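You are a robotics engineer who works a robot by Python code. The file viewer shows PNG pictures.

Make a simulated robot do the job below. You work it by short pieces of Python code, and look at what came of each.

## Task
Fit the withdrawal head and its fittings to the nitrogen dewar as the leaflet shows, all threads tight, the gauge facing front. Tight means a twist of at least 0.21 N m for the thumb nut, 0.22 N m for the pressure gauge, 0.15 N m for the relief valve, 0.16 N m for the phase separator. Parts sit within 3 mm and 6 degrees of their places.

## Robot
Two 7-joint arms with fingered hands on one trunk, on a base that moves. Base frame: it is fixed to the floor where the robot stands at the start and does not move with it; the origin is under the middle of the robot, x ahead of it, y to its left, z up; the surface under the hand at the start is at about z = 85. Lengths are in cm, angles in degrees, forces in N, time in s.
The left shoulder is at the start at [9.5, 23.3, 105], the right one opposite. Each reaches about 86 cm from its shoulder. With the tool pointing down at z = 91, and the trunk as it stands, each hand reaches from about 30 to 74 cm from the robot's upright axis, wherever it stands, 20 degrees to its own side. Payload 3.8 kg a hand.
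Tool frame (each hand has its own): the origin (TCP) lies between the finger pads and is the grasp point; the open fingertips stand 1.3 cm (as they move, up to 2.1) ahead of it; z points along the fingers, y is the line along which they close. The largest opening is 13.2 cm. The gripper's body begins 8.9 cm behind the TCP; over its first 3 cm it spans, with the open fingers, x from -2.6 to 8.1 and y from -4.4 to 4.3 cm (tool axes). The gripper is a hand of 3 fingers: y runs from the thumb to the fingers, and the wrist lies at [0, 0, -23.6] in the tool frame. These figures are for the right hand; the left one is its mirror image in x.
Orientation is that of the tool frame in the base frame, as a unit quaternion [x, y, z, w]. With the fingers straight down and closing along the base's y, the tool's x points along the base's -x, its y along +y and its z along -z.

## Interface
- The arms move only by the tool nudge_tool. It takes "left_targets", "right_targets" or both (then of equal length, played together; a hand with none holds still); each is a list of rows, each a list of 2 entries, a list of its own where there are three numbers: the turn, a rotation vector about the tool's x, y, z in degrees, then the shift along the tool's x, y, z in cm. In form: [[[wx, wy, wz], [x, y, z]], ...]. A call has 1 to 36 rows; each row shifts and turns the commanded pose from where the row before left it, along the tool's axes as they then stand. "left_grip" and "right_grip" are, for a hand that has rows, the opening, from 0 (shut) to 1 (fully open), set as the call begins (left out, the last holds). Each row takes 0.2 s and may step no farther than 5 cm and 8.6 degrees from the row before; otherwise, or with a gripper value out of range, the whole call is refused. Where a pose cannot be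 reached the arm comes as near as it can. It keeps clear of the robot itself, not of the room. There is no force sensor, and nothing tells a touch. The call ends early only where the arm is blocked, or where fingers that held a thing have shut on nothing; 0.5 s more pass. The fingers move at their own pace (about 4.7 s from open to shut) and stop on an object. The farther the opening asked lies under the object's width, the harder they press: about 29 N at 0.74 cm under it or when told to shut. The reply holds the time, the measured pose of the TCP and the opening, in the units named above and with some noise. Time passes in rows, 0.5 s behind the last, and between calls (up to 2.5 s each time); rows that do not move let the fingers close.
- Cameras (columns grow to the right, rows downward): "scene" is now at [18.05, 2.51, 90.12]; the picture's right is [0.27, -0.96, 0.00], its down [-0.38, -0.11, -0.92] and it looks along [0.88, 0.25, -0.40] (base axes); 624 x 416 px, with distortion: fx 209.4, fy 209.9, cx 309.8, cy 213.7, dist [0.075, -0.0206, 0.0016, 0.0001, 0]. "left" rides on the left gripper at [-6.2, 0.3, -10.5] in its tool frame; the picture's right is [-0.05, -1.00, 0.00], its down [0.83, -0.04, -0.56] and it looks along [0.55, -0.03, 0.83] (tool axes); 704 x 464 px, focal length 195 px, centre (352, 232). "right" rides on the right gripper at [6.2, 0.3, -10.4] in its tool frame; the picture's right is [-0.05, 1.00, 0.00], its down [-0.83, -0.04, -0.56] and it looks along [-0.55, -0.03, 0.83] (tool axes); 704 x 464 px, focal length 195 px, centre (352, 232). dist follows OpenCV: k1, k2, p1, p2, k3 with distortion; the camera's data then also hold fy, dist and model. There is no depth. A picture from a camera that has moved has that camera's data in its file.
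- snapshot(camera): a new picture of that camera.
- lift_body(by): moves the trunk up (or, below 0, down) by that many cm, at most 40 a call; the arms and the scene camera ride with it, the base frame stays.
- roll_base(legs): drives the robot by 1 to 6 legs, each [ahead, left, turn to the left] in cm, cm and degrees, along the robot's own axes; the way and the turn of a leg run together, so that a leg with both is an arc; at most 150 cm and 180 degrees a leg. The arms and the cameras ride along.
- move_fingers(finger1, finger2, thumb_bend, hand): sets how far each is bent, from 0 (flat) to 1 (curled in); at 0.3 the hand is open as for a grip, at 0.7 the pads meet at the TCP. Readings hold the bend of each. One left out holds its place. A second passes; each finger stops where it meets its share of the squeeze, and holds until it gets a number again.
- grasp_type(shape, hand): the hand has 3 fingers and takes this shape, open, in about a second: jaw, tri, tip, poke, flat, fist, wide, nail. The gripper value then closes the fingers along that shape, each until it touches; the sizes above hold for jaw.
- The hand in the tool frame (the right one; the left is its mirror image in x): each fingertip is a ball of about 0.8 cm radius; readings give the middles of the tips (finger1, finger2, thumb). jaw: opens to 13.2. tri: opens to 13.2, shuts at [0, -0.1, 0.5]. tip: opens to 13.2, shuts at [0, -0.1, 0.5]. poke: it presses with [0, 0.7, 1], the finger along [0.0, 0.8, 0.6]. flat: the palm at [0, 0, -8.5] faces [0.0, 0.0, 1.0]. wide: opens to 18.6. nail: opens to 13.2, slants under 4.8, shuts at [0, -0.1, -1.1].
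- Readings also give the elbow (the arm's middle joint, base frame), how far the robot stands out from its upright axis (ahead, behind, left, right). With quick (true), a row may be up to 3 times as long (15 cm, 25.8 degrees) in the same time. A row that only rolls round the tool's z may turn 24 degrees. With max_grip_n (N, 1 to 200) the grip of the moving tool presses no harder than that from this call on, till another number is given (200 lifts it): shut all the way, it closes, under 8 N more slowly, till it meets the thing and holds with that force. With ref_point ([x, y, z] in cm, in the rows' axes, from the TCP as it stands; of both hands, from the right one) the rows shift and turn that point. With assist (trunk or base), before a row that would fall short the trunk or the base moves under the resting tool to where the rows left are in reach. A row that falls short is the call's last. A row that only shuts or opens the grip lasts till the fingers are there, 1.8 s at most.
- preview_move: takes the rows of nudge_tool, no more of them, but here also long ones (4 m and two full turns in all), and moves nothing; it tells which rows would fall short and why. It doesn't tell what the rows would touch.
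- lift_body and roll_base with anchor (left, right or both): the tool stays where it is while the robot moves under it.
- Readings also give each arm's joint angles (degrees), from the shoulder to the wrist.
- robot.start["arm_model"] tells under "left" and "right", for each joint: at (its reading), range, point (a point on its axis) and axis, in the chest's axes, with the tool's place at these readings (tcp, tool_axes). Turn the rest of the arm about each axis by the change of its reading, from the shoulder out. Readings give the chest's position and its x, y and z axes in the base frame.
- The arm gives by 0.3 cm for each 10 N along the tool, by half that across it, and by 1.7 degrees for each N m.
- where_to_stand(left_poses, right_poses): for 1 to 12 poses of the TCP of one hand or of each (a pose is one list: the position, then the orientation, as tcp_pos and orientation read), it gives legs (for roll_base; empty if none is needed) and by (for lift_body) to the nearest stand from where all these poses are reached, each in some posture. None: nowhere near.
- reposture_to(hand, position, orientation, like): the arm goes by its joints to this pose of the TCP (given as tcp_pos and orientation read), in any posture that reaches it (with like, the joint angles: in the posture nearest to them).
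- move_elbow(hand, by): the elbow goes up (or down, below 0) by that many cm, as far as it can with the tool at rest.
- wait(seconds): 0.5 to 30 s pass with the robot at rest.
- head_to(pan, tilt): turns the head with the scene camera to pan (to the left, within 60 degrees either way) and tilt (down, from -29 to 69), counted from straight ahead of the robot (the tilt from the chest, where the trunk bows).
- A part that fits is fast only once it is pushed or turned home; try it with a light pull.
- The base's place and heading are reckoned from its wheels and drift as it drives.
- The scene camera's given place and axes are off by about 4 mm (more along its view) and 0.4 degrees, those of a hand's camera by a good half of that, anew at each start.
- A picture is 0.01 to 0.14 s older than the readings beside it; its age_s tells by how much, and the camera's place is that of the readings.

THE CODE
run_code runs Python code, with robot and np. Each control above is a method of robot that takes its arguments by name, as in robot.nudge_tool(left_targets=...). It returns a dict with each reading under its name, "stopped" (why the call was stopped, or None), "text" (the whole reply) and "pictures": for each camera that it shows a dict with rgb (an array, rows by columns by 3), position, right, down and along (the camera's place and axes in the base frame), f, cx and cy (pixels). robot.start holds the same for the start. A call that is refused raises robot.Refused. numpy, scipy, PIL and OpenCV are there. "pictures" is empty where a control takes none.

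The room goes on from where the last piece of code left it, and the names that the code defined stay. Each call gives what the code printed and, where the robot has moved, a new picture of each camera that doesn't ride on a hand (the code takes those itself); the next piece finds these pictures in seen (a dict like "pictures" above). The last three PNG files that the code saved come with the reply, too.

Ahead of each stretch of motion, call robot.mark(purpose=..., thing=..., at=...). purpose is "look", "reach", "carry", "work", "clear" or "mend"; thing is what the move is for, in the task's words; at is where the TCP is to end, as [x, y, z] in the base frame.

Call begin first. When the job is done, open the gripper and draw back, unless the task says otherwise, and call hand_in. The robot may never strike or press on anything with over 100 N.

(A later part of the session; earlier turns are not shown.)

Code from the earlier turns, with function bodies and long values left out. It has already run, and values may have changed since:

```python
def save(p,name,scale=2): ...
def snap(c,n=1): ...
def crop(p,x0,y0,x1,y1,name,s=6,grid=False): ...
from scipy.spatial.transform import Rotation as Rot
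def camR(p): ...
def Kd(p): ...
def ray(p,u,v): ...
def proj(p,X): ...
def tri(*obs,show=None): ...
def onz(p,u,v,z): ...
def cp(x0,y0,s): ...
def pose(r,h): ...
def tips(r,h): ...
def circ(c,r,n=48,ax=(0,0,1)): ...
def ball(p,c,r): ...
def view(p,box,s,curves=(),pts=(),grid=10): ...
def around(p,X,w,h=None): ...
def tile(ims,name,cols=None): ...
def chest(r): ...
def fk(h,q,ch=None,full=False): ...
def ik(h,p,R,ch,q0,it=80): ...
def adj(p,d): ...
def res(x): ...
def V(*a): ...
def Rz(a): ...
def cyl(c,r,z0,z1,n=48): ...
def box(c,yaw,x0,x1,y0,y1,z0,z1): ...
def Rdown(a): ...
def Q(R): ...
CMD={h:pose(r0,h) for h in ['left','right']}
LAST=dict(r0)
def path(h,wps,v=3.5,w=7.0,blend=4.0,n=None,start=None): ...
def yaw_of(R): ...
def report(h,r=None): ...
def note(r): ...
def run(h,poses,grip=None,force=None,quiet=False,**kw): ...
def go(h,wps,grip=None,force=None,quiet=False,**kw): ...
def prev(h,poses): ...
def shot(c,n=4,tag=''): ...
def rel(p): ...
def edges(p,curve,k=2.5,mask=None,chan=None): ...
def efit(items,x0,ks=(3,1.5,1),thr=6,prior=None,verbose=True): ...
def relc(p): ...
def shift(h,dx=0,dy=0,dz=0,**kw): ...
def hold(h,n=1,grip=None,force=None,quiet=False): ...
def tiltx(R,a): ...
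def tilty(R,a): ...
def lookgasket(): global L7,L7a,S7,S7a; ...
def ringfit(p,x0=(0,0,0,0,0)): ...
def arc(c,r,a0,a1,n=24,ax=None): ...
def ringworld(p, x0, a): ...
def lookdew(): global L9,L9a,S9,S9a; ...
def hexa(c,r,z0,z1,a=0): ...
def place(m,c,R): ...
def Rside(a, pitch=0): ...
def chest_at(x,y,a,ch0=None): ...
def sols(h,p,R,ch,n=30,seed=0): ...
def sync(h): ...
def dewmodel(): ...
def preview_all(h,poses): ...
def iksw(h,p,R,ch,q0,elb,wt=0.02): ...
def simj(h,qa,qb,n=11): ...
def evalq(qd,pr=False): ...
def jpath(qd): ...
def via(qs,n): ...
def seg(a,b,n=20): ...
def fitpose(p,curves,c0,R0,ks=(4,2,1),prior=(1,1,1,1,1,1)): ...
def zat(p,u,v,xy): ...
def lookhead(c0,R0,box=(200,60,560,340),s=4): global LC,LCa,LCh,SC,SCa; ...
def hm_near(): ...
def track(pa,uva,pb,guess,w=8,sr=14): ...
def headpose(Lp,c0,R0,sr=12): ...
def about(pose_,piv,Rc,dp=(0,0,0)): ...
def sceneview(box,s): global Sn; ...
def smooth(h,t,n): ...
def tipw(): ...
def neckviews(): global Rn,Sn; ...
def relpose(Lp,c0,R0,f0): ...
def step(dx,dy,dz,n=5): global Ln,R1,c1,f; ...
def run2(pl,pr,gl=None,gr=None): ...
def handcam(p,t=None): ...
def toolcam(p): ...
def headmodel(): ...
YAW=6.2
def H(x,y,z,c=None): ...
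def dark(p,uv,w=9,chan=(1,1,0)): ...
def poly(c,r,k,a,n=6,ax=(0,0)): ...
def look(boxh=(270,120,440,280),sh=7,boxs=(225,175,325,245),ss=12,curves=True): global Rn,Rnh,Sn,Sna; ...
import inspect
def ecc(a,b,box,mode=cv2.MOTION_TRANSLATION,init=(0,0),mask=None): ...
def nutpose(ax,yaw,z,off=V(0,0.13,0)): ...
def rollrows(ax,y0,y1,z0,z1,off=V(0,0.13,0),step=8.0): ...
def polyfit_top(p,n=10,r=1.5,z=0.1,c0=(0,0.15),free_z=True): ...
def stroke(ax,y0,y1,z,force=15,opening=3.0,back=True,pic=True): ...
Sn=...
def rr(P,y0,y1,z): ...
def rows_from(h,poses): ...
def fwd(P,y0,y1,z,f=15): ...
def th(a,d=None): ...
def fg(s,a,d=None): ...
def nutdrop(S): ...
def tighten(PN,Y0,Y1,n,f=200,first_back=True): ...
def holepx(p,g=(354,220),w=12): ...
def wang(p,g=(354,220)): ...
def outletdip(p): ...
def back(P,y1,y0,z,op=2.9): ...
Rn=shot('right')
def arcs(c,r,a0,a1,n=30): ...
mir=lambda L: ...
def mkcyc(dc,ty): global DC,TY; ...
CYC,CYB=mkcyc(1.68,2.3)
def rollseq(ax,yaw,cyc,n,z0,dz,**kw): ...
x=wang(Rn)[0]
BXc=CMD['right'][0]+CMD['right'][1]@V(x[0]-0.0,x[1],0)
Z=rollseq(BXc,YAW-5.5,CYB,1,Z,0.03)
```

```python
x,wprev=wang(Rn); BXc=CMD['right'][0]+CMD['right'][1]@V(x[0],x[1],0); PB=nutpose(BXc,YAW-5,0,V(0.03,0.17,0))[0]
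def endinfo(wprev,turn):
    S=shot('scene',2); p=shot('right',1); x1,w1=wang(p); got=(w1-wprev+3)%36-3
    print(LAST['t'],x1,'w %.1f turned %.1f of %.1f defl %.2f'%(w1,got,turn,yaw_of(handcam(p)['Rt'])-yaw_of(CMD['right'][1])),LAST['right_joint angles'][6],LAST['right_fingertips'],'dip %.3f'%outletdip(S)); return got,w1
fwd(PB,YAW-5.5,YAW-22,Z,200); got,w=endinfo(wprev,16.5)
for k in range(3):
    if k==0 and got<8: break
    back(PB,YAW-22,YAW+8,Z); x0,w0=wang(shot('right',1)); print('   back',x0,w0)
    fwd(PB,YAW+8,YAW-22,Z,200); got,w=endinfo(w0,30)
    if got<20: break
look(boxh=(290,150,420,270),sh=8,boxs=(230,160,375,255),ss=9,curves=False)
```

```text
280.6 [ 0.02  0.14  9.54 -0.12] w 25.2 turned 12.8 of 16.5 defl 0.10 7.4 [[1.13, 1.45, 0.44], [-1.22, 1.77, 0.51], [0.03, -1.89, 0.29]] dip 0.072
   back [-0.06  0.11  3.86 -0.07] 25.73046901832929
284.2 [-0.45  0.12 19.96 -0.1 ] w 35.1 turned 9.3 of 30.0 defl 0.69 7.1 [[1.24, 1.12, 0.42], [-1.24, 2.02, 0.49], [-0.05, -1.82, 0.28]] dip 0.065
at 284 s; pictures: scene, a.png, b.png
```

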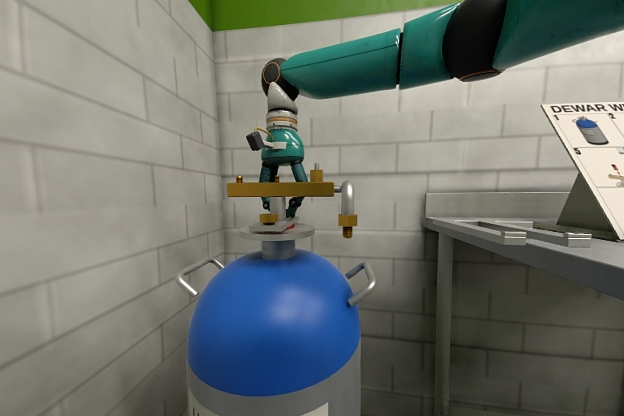

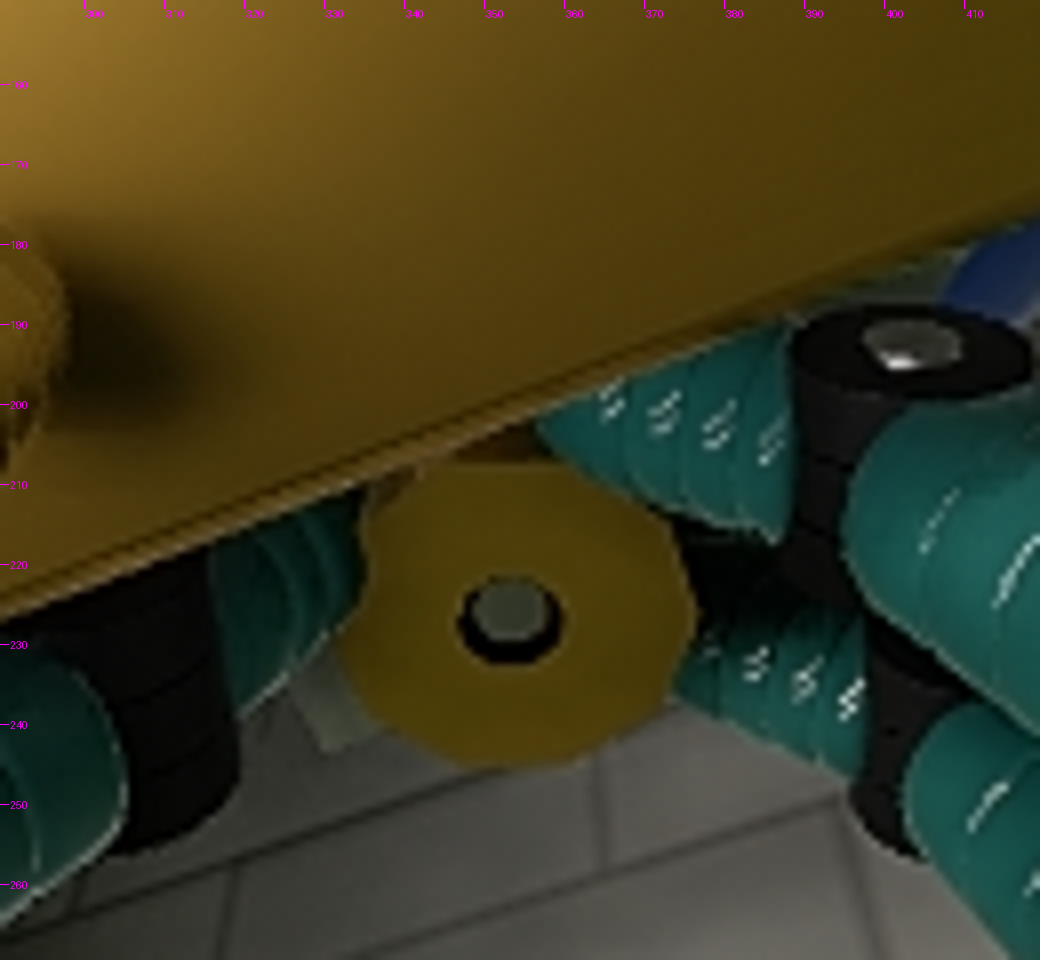

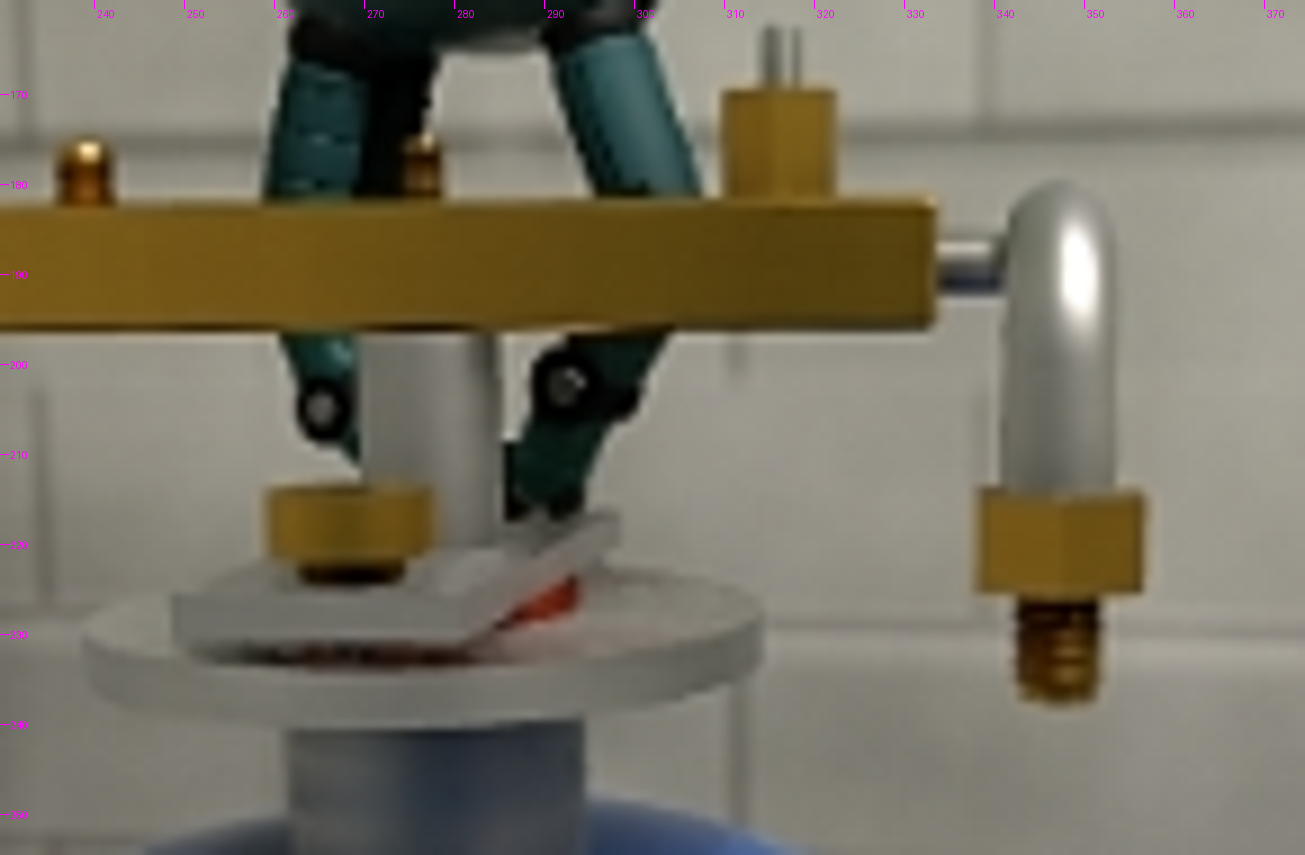

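```python
robot.mark(purpose='reach',thing='thumb nut',at=[47.7,62.45,89.8])
p0,R0=CMD['right']; CMD['right']=(p0+V(-0.05,0.07,0.6),R0); p0=CMD['right'][0]
run('right',[CMD['right']]*2+[(p0+V(0,0,0.05),Rdown(YAW-15)),(p0+V(0,0,0.6),Rdown(YAW-9)),(p0+V(0,0,2.5),Rdown(YAW-6))]+
    path('right',[(p0+V(0,0,8.8),Rdown(YAW-3)),(V(47.7,62.45,98.6),Rdown(YAW+8)),(V(47.7,62.45,92.5),Rdown(YAW+14))],v=3.2,blend=2.5,start=(p0+V(0,0,2.5),Rdown(YAW-6))),grip=3.3)
Rn=shot('right'); q=toolcam(Rn); g=proj(q,V(0,0.15,2.7))[0]; uv=holepx(Rn,g,8); c=onz(q,uv[0],uv[1],2.7); print(c); x,s,P=polyfit_top(Rn,c0=c[:2],z=2.7); print(x,s)
view(q,(290,150,420,270),8,[P]).save('a.png')
```

```text
t=288.3 right p=[47.71 62.49 92.44] yaw=20.1 dp=[ 0.01  0.04 -0.06] dR=[ 0.15 -0.21 -0.05] w=3.24 q=[131.0, 47.6, -77.5, 93.2, 105.7, -93.2, -9.5] elb=[50.13, 33.02, 113.59]
[-0.07  0.04  2.7 ]
[-0.03  0.04 25.09  2.64] 33.79223752542218
at 288 s; pictures: scene, a.png
```

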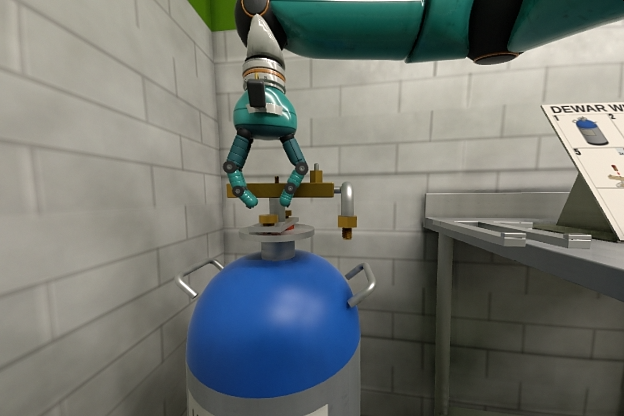

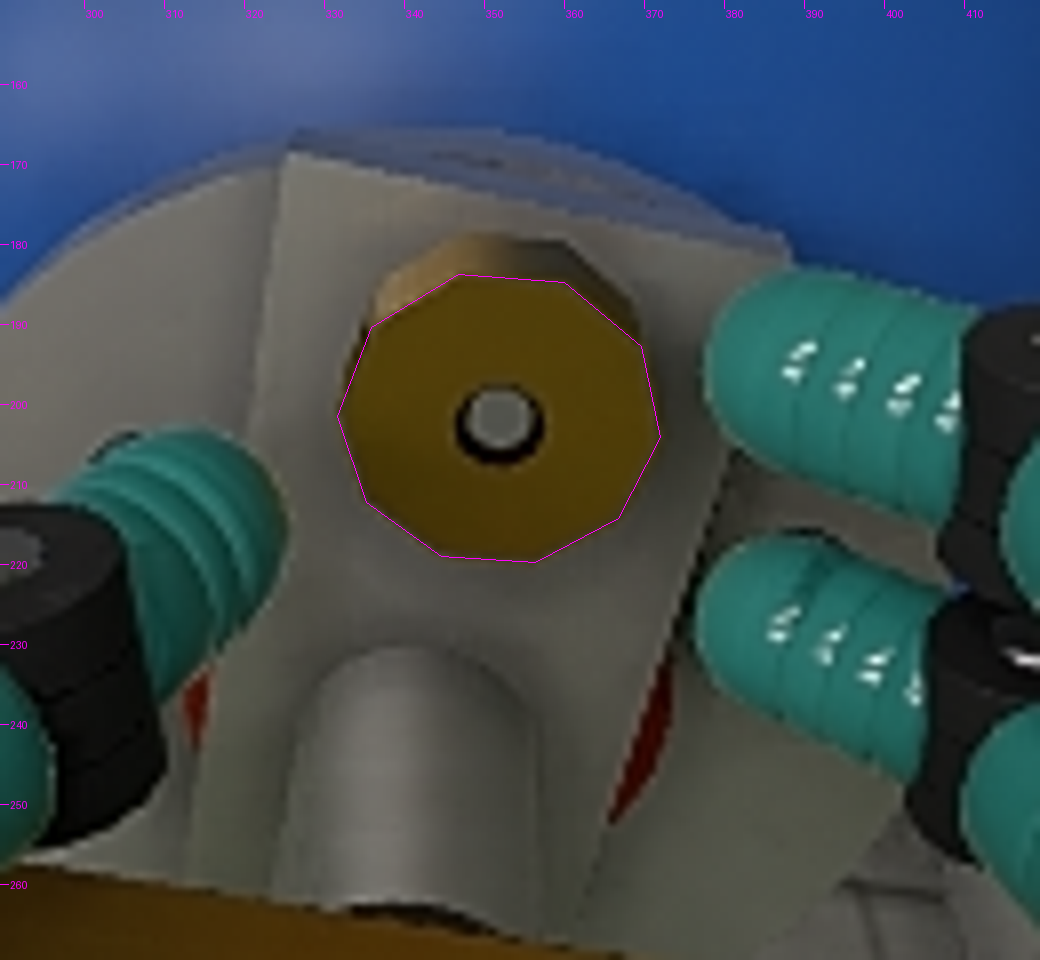

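```python
p0,R0=CMD['right']; AX=p0+R0@V(x[0],x[1],0); PN=nutpose(AX,YAW,0,V(0.06,0.17,0))[0]; Z=p0[2]-x[3]-0.05
run('right',smooth('right',(V(PN[0],PN[1],Z),R0),3),grip=2.9)
robot.mark(purpose='work',thing='thumb nut',at=[float(PN[0]),float(PN[1]),float(Z)])
for k in range(4):
    if k: back(PN,YAW-16,YAW+14,Z)
    x0,w0=wang(shot('right',1)); print('   back',x0,w0)
    fwd(PN,YAW+14,YAW-16,Z,200); got,w=endinfo(w0,30)
    if got<20: break
look(boxh=(290,150,420,270),sh=8,boxs=(230,160,375,255),ss=9,curves=False)
```

```text
t=289.3 right p=[47.72 62.41 89.82] yaw=20.1 dp=[-0.07  0.08  0.01] dR=[ 0.04 -0.23 -0.05] w=2.97 q=[128.3, 47.6, -78.3, 94.9, 103.3, -91.0, -8.8] elb=[50.44, 32.49, 111.96]
   back [ 0.04  0.19 27.96 -0.1 ] 7.864946051919656
291.2 [ 0.03  0.22 19.07 -0.07] w 28.6 turned 20.7 of 30.0 defl 0.29 20.7 [[1.21, 1.6, 0.51], [-1.21, 1.82, 0.53], [0.02, -1.71, 0.44]] dip 0.077
   back [ 0.07  0.25 12.24 -0.07] 28.03273711435113
295.6 [-0.2   0.24 20.1  -0.13] w 29.3 turned 1.2 of 30.0 defl 0.65 20.3 [[1.23, 1.33, 0.41], [-1.22, 2.08, 0.51], [0.03, -1.74, 0.37]] dip 0.076
at 296 s; pictures: scene, a.png, b.png
```

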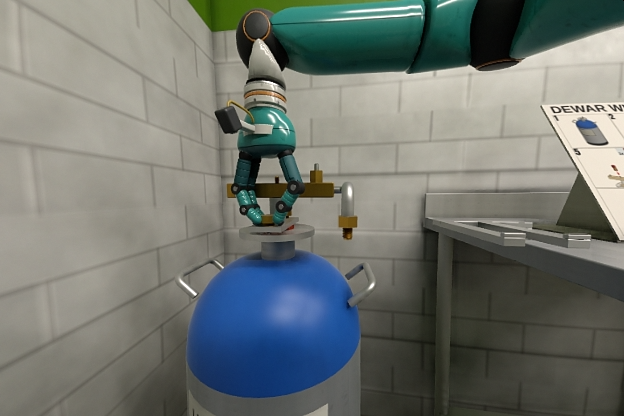

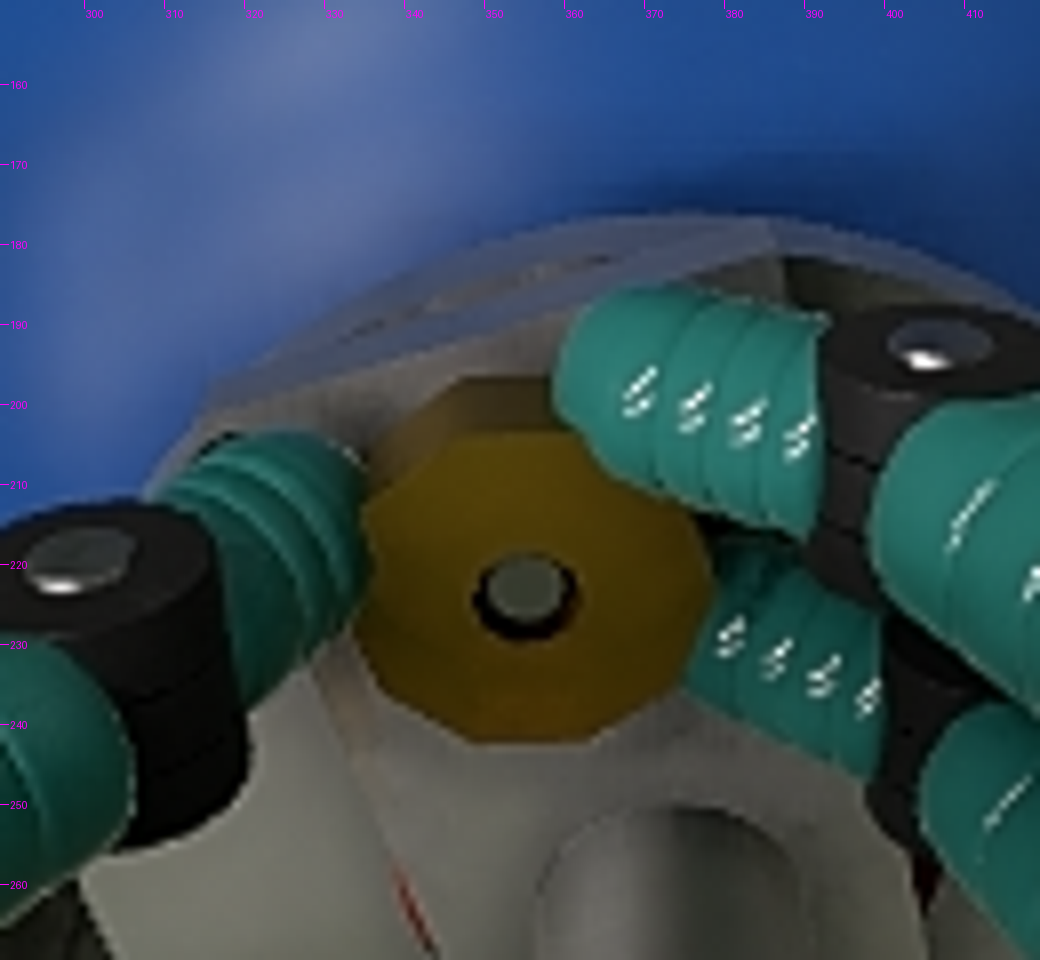

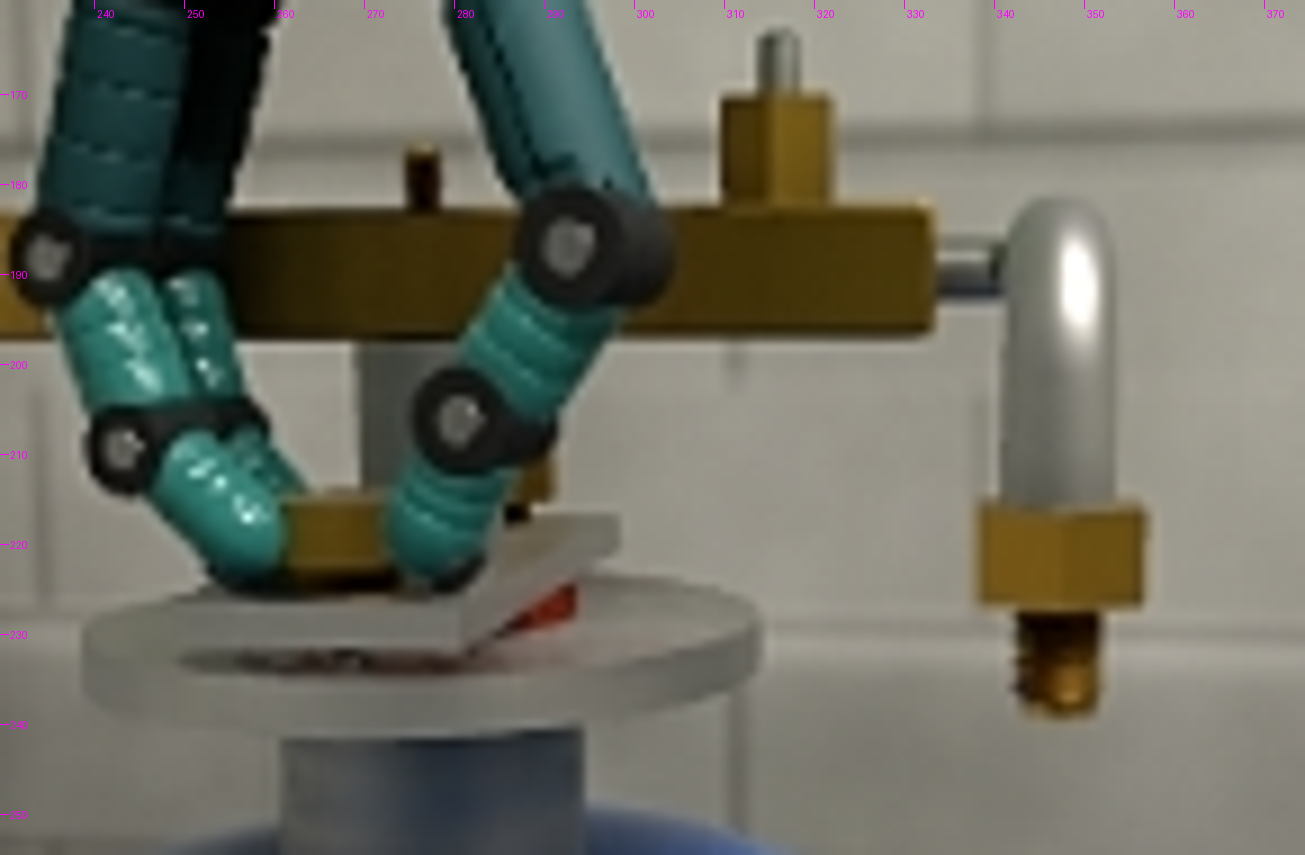

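```python
RV=V(55.35,-1.8,90.25)
robot.mark(purpose='reach',thing='relief valve',at=RV.tolist())
p0,R0=CMD['right']
s1=(p0+V(0,0,0.05),Rdown(YAW-13))
wps=[(p0+V(-0.7,0,7),Rdown(YAW-2)),(V(46,58,102),Rdown(15)),(V(50,25,103),Rdown(48)),(V(55,1,102),Rdown(74)),(RV+V(0,0,6),Rdown(76))]
ps=[CMD['right'],CMD['right'],s1]+path('right',wps,v=4.5,blend=5,start=s1); print(len(ps))
if prev('right',ps): run('right',ps,grip=3.8)
Rn=shot('right'); Rnh=handcam(Rn); m=cyl(RV,1.25,88.95,90.65)
view(Rnh,(0,0,704,464),2,m,grid=50).save('a.png')
view(Rnh,(300,140,410,260),9,m).save('b.png')
```

```text
22
every row is in reach
t=301.2 right p=[55.17 -1.95 96.19] yaw=76.0 dp=[-0.18 -0.15 -0.06] dR=[0.41 0.03 0.03] w=4.0 q=[107.7, 135.0, -76.9, 90.1, 109.9, -97.7, -157.6] elb=[26.0, -3.85, 114.56]
at 302 s; pictures: scene, a.png, b.png
```

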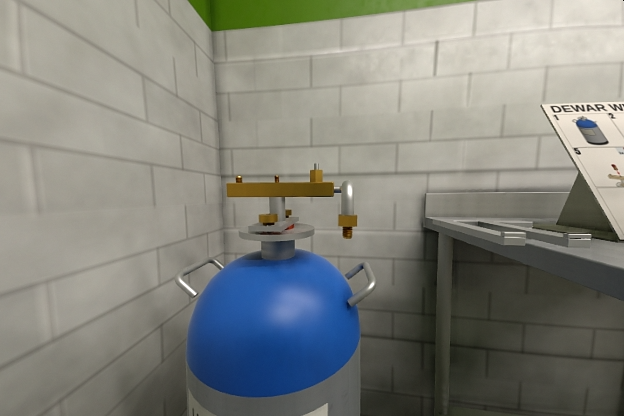

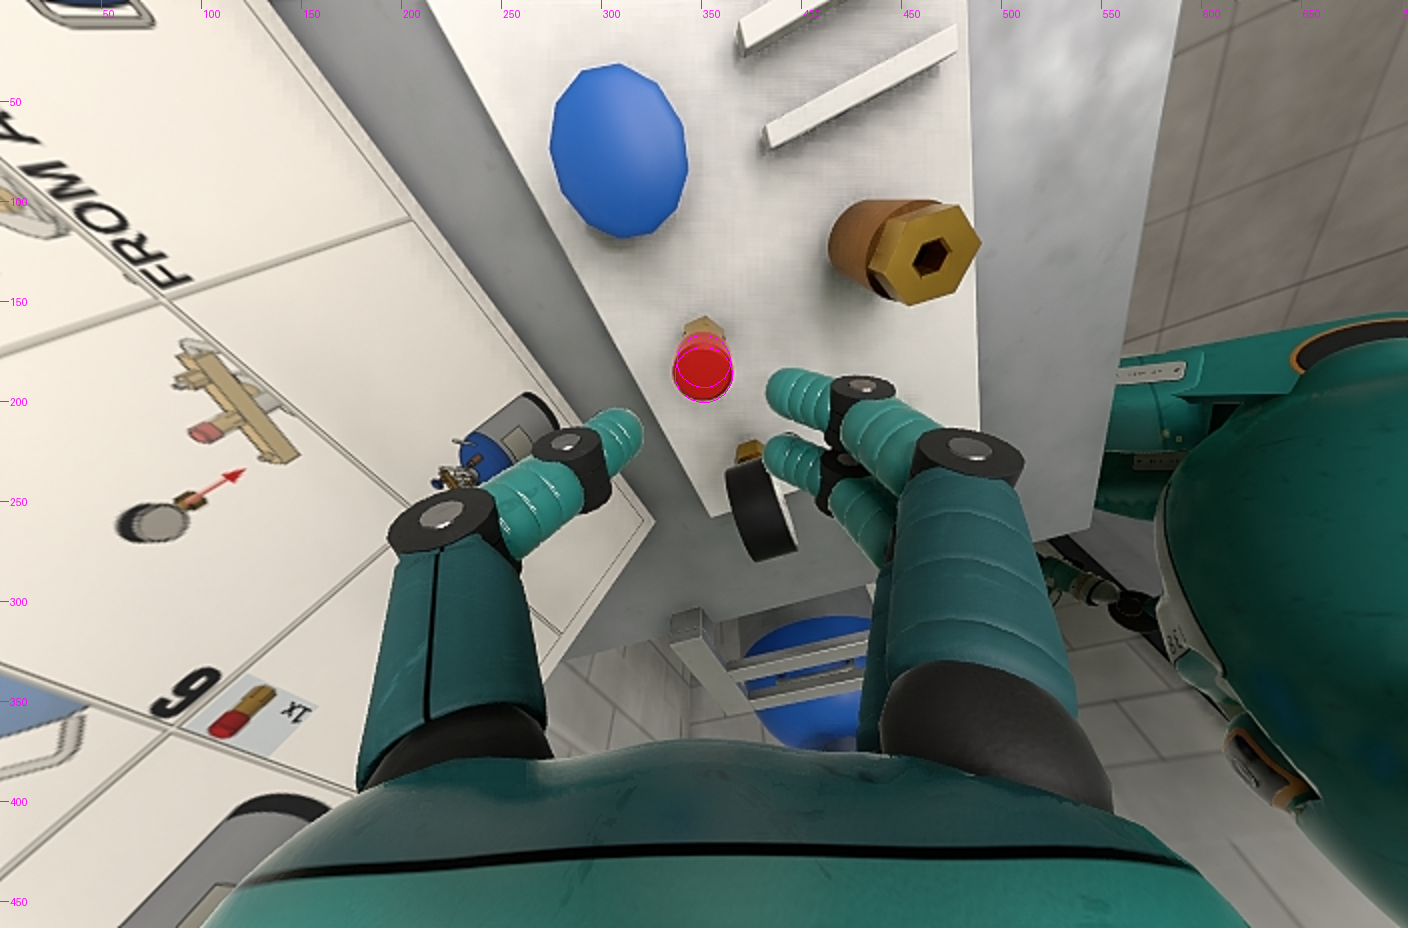

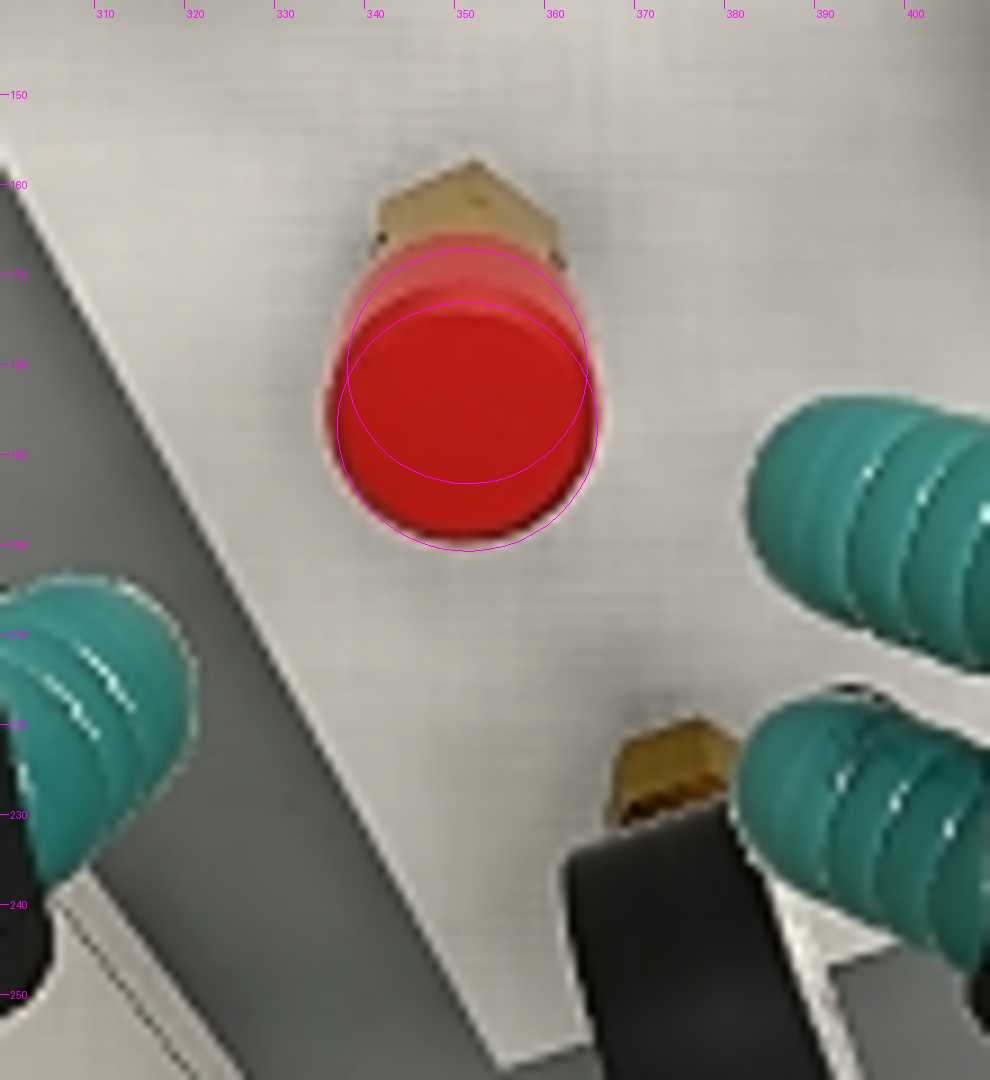

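```python
Rrel0=Rn; q=toolcam(Rn)
xa=efit([(q,lambda x:arcs(V(x[0],x[1],5.75),x[2],95,265)),(q,lambda x:arcs(V(x[0],x[1],7.3),x[2],-70,70))],[0.1,-0.04,1.32],ks=(2,1))
p0,R0=CMD['right']; RVW=p0+R0@V(xa[0],xa[1],5.6); print(RVW)
tg=nutpose(RVW,76,90.2,V(0.0,0.15,0))
run('right',smooth('right',tg,5),grip=3.2)
Rn=shot('right'); Rrel1=Rn; q=toolcam(Rn)
xb=efit([(q,lambda x:arcs(V(x[0],x[1],-0.3),x[2],95,265)),(q,lambda x:arcs(V(x[0],x[1],1.25),x[2],-70,70))],[0.0,0.15,xa[2]],ks=(4,2,1))
view(q,(290,150,420,270),8,cyl(V(xb[0],xb[1],0),xb[2],-0.3,1.25)).save('a.png')
```

```text
fit [0.112, -0.033, 1.321] med 0.09 [30, 27]
[55.35 -1.92 90.65]
t=306.1 right p=[55.17 -1.97 90.29] yaw=76.0 dp=[-0.33 -0.02  0.09] dR=[0.25 0.05 0.03] w=3.18 q=[106.9, 135.8, -86.5, 94.8, 109.9, -86.5, -157.3] elb=[25.3, -3.83, 114.71]
fit [0.044, -0.01, 1.342] med 0.1 [30, 30]
at 307 s; pictures: scene, a.png
```

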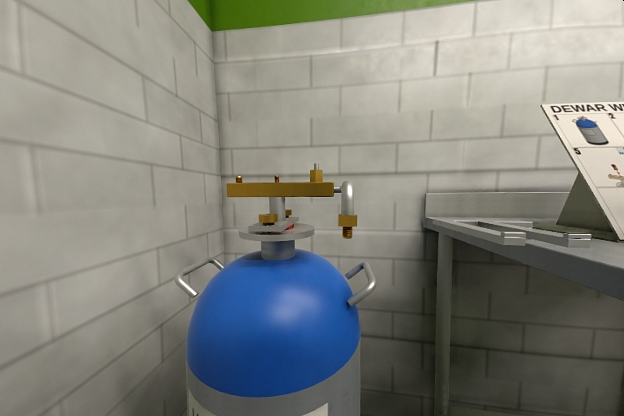

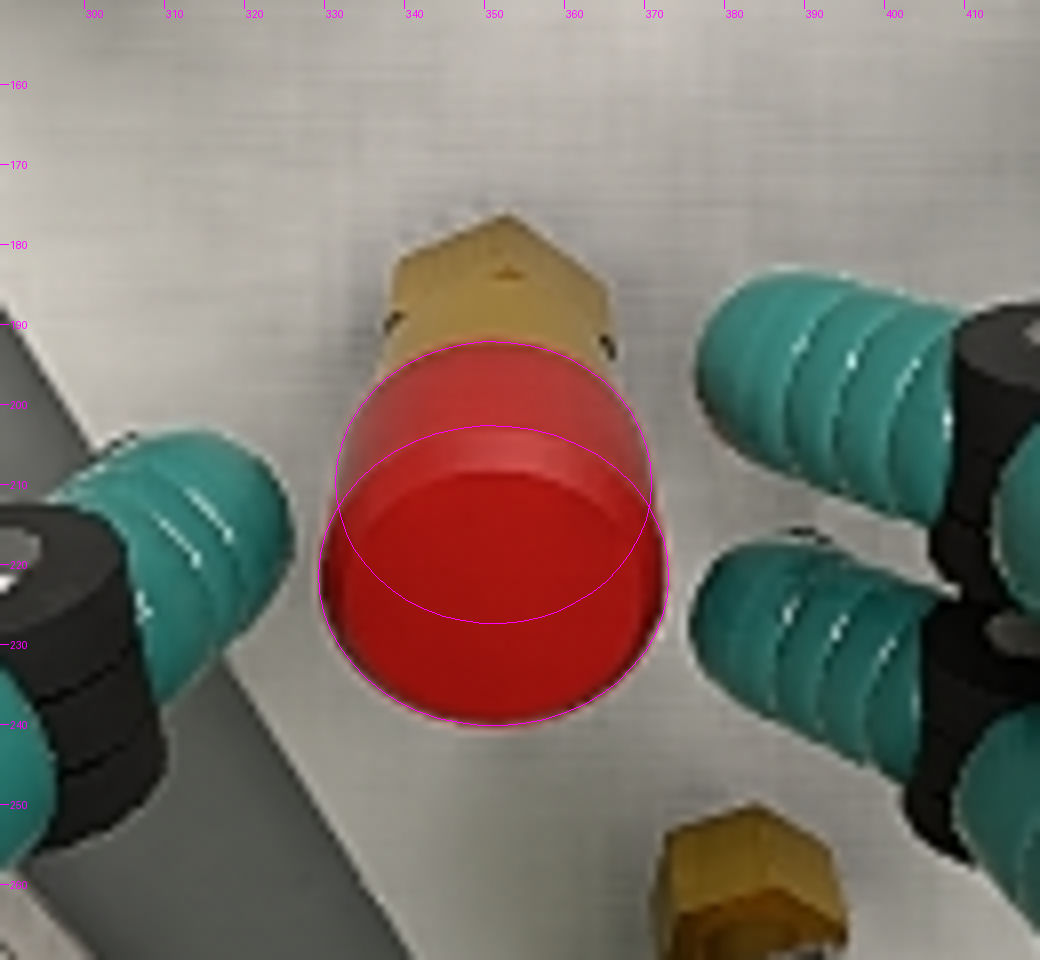

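```python
p0,R0=CMD['right']; p1=p0+R0@V(0.02,-0.17,0)
run('right',[(p1,R0)]*3,grip=0,force=20)
Rn=shot('right'); Rrel2=Rn; q=toolcam(Rn)
def relfit(p,g=(0,0.15),dz=0):
    q=toolcam(p)
    top=efit([(q,lambda x:arcs(V(x[0],x[1],-0.3+dz),1.342,110,250))],g,ks=(4,2,1),verbose=False)
    low=efit([(q,lambda x:arcs(V(x[0],x[1],1.25+dz),1.342,-65,25))],g,ks=(4,2,1),verbose=False)
    return top,low
print(relfit(Rrel1,(0,0)),relfit(Rn),LAST['right_fingertips'])
uv,s=track(Rrel1,(352.6,179),Rn,(354,179),w=9,sr=6); print(uv,s,onz(q,uv[0],uv[1],4.7)-onz(q,352.6,179,4.7))
view(q,(290,150,420,270),8).save('a.png')
```

```text
t=310.5 right p=[55.32 -1.81 90.25] yaw=76.0 dp=[-0.34  0.2   0.05] dR=[0.41 0.03 0.03] w=1.79 q=[106.8, 135.5, -86.4, 94.4, 110.0, -86.6, -157.4] elb=[25.3, -3.54, 114.55]
(array([ 0.04, -0.01]), array([ 0.05, -0.  ])) (array([0.  , 0.19]), array([0.03, 0.19])) [[1.19, 1.71, 0.54], [-1.11, 1.68, 0.45], [0.02, -1.94, 0.46]]
[354.25 179.5 ] 0.9862940311431885 [-0.05  0.13  0.  ]
at 311 s; pictures: scene, a.png
```

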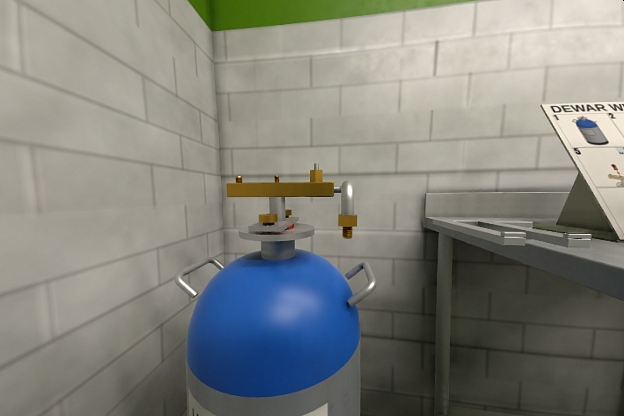

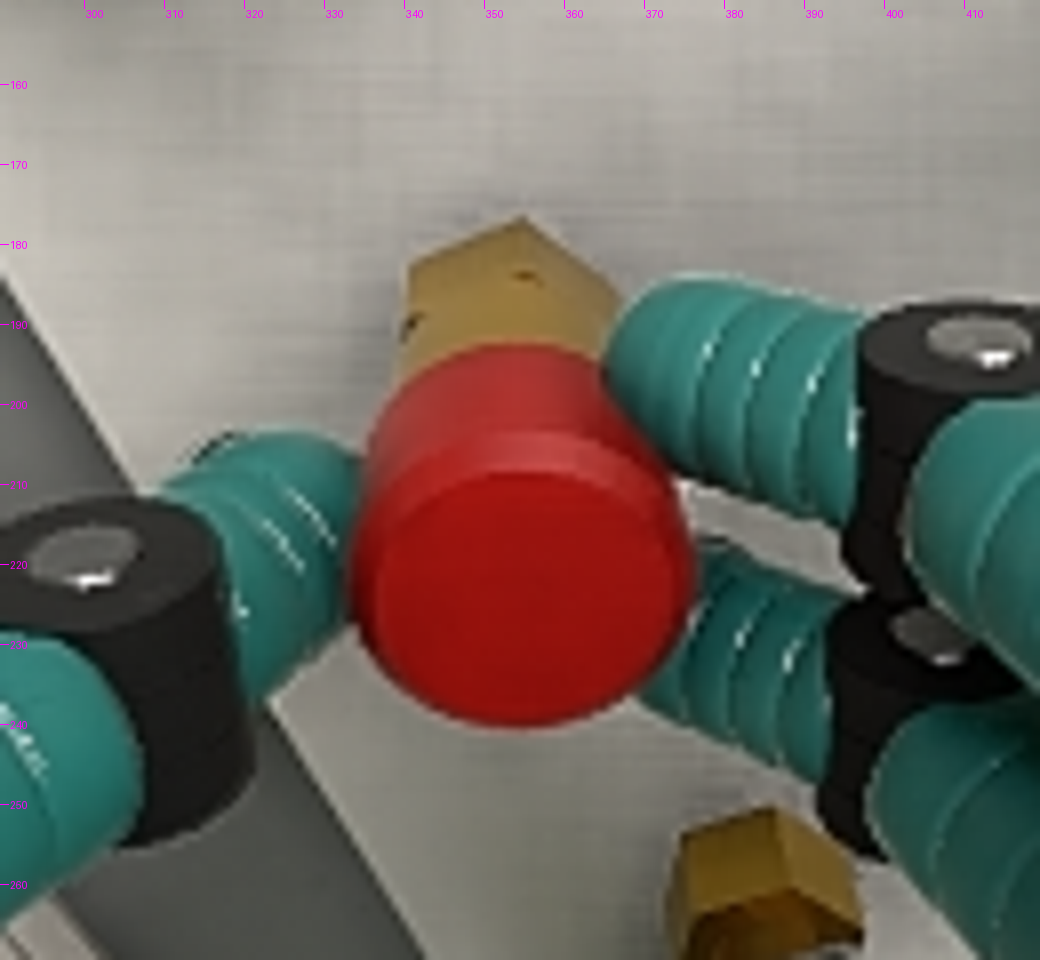

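```python
RS=V(52.69,63.12,95.9)
robot.mark(purpose='carry',thing='relief valve',at=[52.69,63.12,99.9])
p0,R0=CMD['right']; ROFF=V(0,0.14,0)
tg=nutpose(RS,160,104.2,ROFF)
wps=[(p0+V(0,-0.3,13),None),(V(53.5,12,106),Rdown(92)),(V(52,45,107),Rdown(140)),(tg[0]+V(0,-2,2.3),Rdown(159)),tg]
ps=path('right',wps,v=4.5,blend=4); print(len(ps))
if prev('right',ps): run('right',ps)
look(boxh=(300,130,410,250),sh=9,boxs=(245,120,325,200),ss=12,curves=False); print(relfit(Rn))
```

```text
20
right hand would fall short: row 16, 17, 18, 19, 20 (row 16: joint 2 at its end (1 is at the shoulder); short by 4.2 cm and 5.0 degrees; another posture of the arm reaches the last pose; with assist the robot looks for a place from which the rows are in reach)
(array([0. , 0.2]), array([0.03, 0.2 ]))
at 313 s; pictures: scene, a.png, b.png
```

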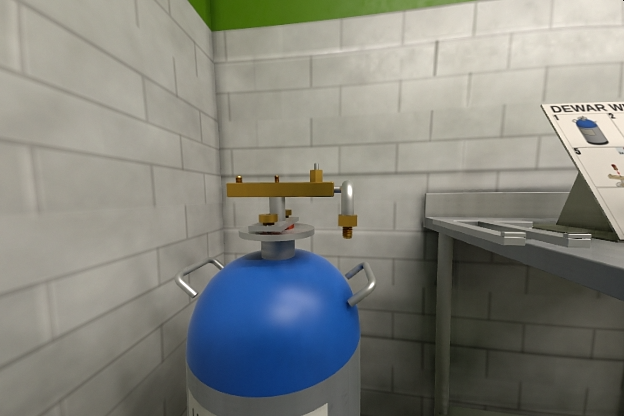

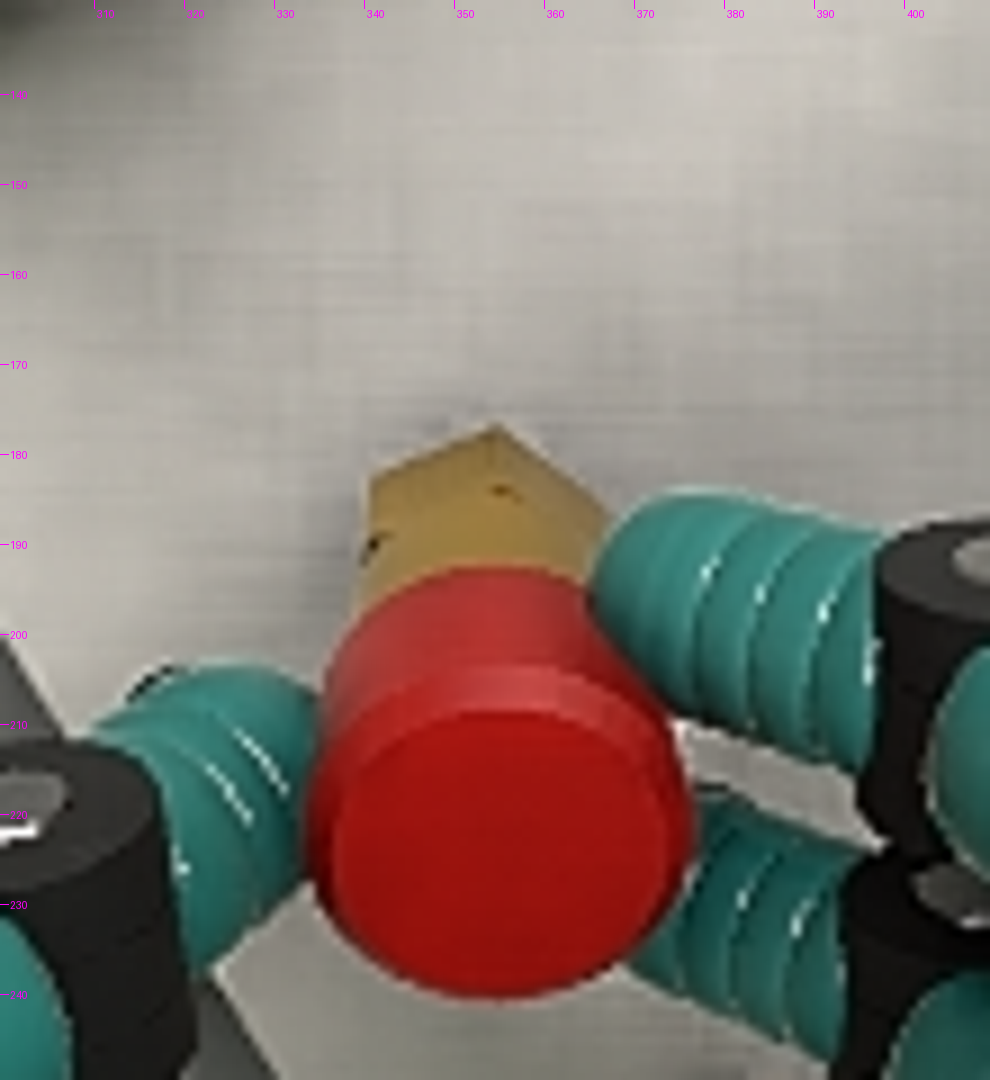

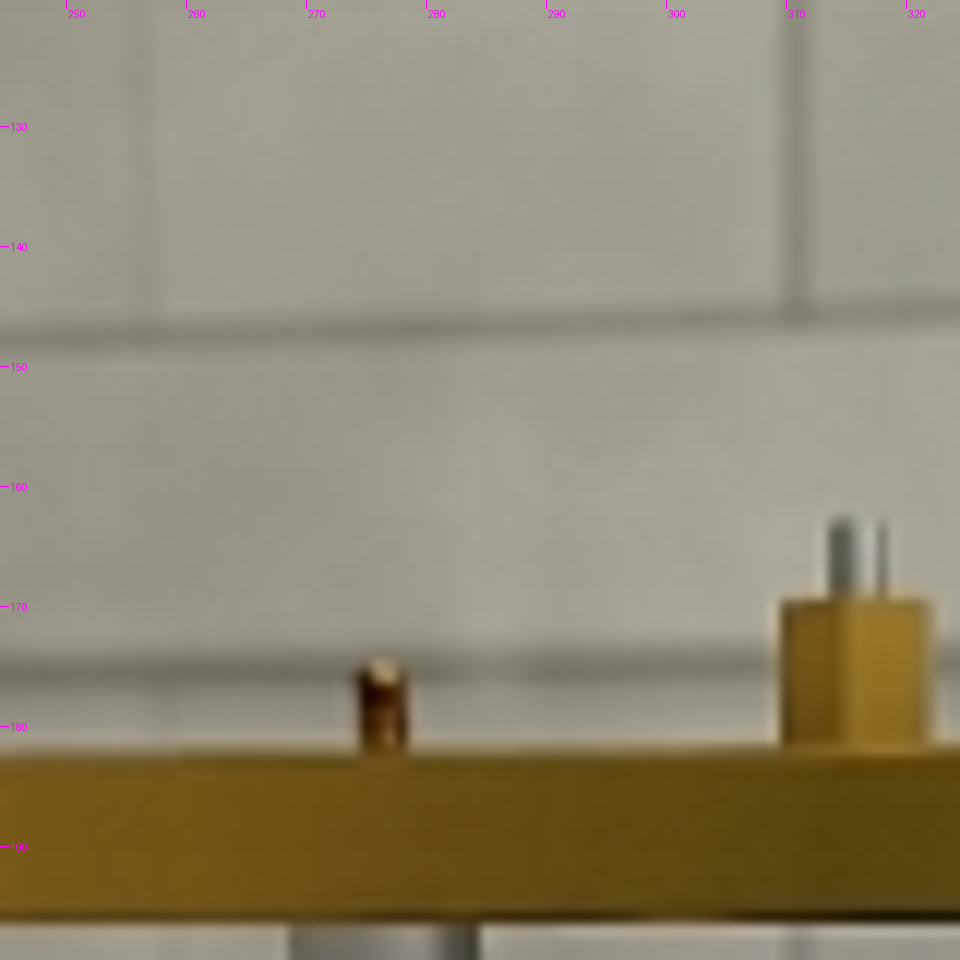

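```python
am=robot.start['arm_model']['right']
print([j['range'] for j in (am['joints'] if 'joints' in am else am)] if True else '')
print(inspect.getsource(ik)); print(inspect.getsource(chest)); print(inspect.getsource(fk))
def Pq(p,R): return list(map(float,p))+Rot.from_matrix(R).as_quat().tolist()
print(robot.where_to_stand(right_poses=[Pq(*nutpose(RS,160,105)),Pq(*nutpose(RS,-140,99.5)),Pq(*nutpose(H(0,7,0),150,107)),Pq(*nutpose(H(0,7,0),-140,101.5)),Pq(V(54.7,5.2,92),Rdown(80)),Pq(V(56,-9.7,88),Rdown(0))])['text'])
```

```text
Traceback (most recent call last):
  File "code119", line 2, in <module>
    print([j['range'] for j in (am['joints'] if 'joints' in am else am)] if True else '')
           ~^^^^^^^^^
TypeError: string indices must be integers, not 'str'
at 313 s; pictures: none, as the robot has not moved
```

```python
print(am['range'])
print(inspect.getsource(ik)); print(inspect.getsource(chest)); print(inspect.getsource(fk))
def Pq(p,R): return list(map(float,p))+Rot.from_matrix(R).as_quat().tolist()
print(robot.where_to_stand(right_poses=[Pq(*nutpose(RS,160,105)),Pq(*nutpose(RS,-140,99.5)),Pq(*nutpose(H(0,7,0),150,107)),Pq(*nutpose(H(0,7,0),-140,101.5)),Pq(V(54.7,5.2,92),Rdown(80)),Pq(V(56,-9.7,88),Rdown(0))])['text'])
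print(robot.start['text'][:1500])
```

```text
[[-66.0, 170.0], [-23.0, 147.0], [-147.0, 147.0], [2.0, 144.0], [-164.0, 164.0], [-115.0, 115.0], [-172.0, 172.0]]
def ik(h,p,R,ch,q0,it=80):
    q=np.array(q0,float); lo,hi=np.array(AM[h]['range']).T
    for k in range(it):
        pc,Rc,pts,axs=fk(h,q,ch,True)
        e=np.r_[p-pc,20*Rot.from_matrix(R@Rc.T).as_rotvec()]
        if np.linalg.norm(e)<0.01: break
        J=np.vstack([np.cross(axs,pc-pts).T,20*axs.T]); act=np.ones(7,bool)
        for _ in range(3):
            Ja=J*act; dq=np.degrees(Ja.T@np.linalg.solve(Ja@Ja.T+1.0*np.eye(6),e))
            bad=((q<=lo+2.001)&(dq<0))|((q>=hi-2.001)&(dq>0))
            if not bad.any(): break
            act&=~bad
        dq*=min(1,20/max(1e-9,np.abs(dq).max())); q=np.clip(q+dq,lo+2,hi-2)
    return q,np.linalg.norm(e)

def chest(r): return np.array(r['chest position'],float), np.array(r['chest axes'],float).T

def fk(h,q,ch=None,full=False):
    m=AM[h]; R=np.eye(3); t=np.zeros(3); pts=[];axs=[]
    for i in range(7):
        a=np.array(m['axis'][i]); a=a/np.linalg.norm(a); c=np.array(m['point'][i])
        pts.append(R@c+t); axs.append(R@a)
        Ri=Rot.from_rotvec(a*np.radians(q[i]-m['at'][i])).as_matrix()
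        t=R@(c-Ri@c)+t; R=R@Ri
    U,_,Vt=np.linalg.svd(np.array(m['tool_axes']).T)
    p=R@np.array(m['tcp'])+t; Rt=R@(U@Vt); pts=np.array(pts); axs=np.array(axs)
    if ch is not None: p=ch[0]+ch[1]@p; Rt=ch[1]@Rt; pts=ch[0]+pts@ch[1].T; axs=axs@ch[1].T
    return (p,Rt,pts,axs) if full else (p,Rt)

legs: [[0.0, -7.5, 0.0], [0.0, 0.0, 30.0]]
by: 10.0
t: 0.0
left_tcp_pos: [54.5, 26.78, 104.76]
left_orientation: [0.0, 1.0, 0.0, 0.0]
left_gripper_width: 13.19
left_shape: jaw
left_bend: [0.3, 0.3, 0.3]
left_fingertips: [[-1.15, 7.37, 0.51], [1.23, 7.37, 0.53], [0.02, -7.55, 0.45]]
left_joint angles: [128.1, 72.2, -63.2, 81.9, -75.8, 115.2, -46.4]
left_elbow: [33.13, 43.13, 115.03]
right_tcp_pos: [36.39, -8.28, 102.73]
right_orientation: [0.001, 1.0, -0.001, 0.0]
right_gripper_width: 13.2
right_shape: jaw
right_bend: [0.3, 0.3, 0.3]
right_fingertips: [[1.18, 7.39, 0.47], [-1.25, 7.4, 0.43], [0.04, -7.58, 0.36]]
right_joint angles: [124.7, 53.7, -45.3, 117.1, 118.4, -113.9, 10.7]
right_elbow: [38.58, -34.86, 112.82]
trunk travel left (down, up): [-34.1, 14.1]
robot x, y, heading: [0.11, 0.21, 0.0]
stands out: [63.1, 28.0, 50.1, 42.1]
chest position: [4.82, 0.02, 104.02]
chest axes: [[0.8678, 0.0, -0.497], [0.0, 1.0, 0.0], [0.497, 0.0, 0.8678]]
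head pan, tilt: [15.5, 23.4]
at 316 s; pictures: scene
```

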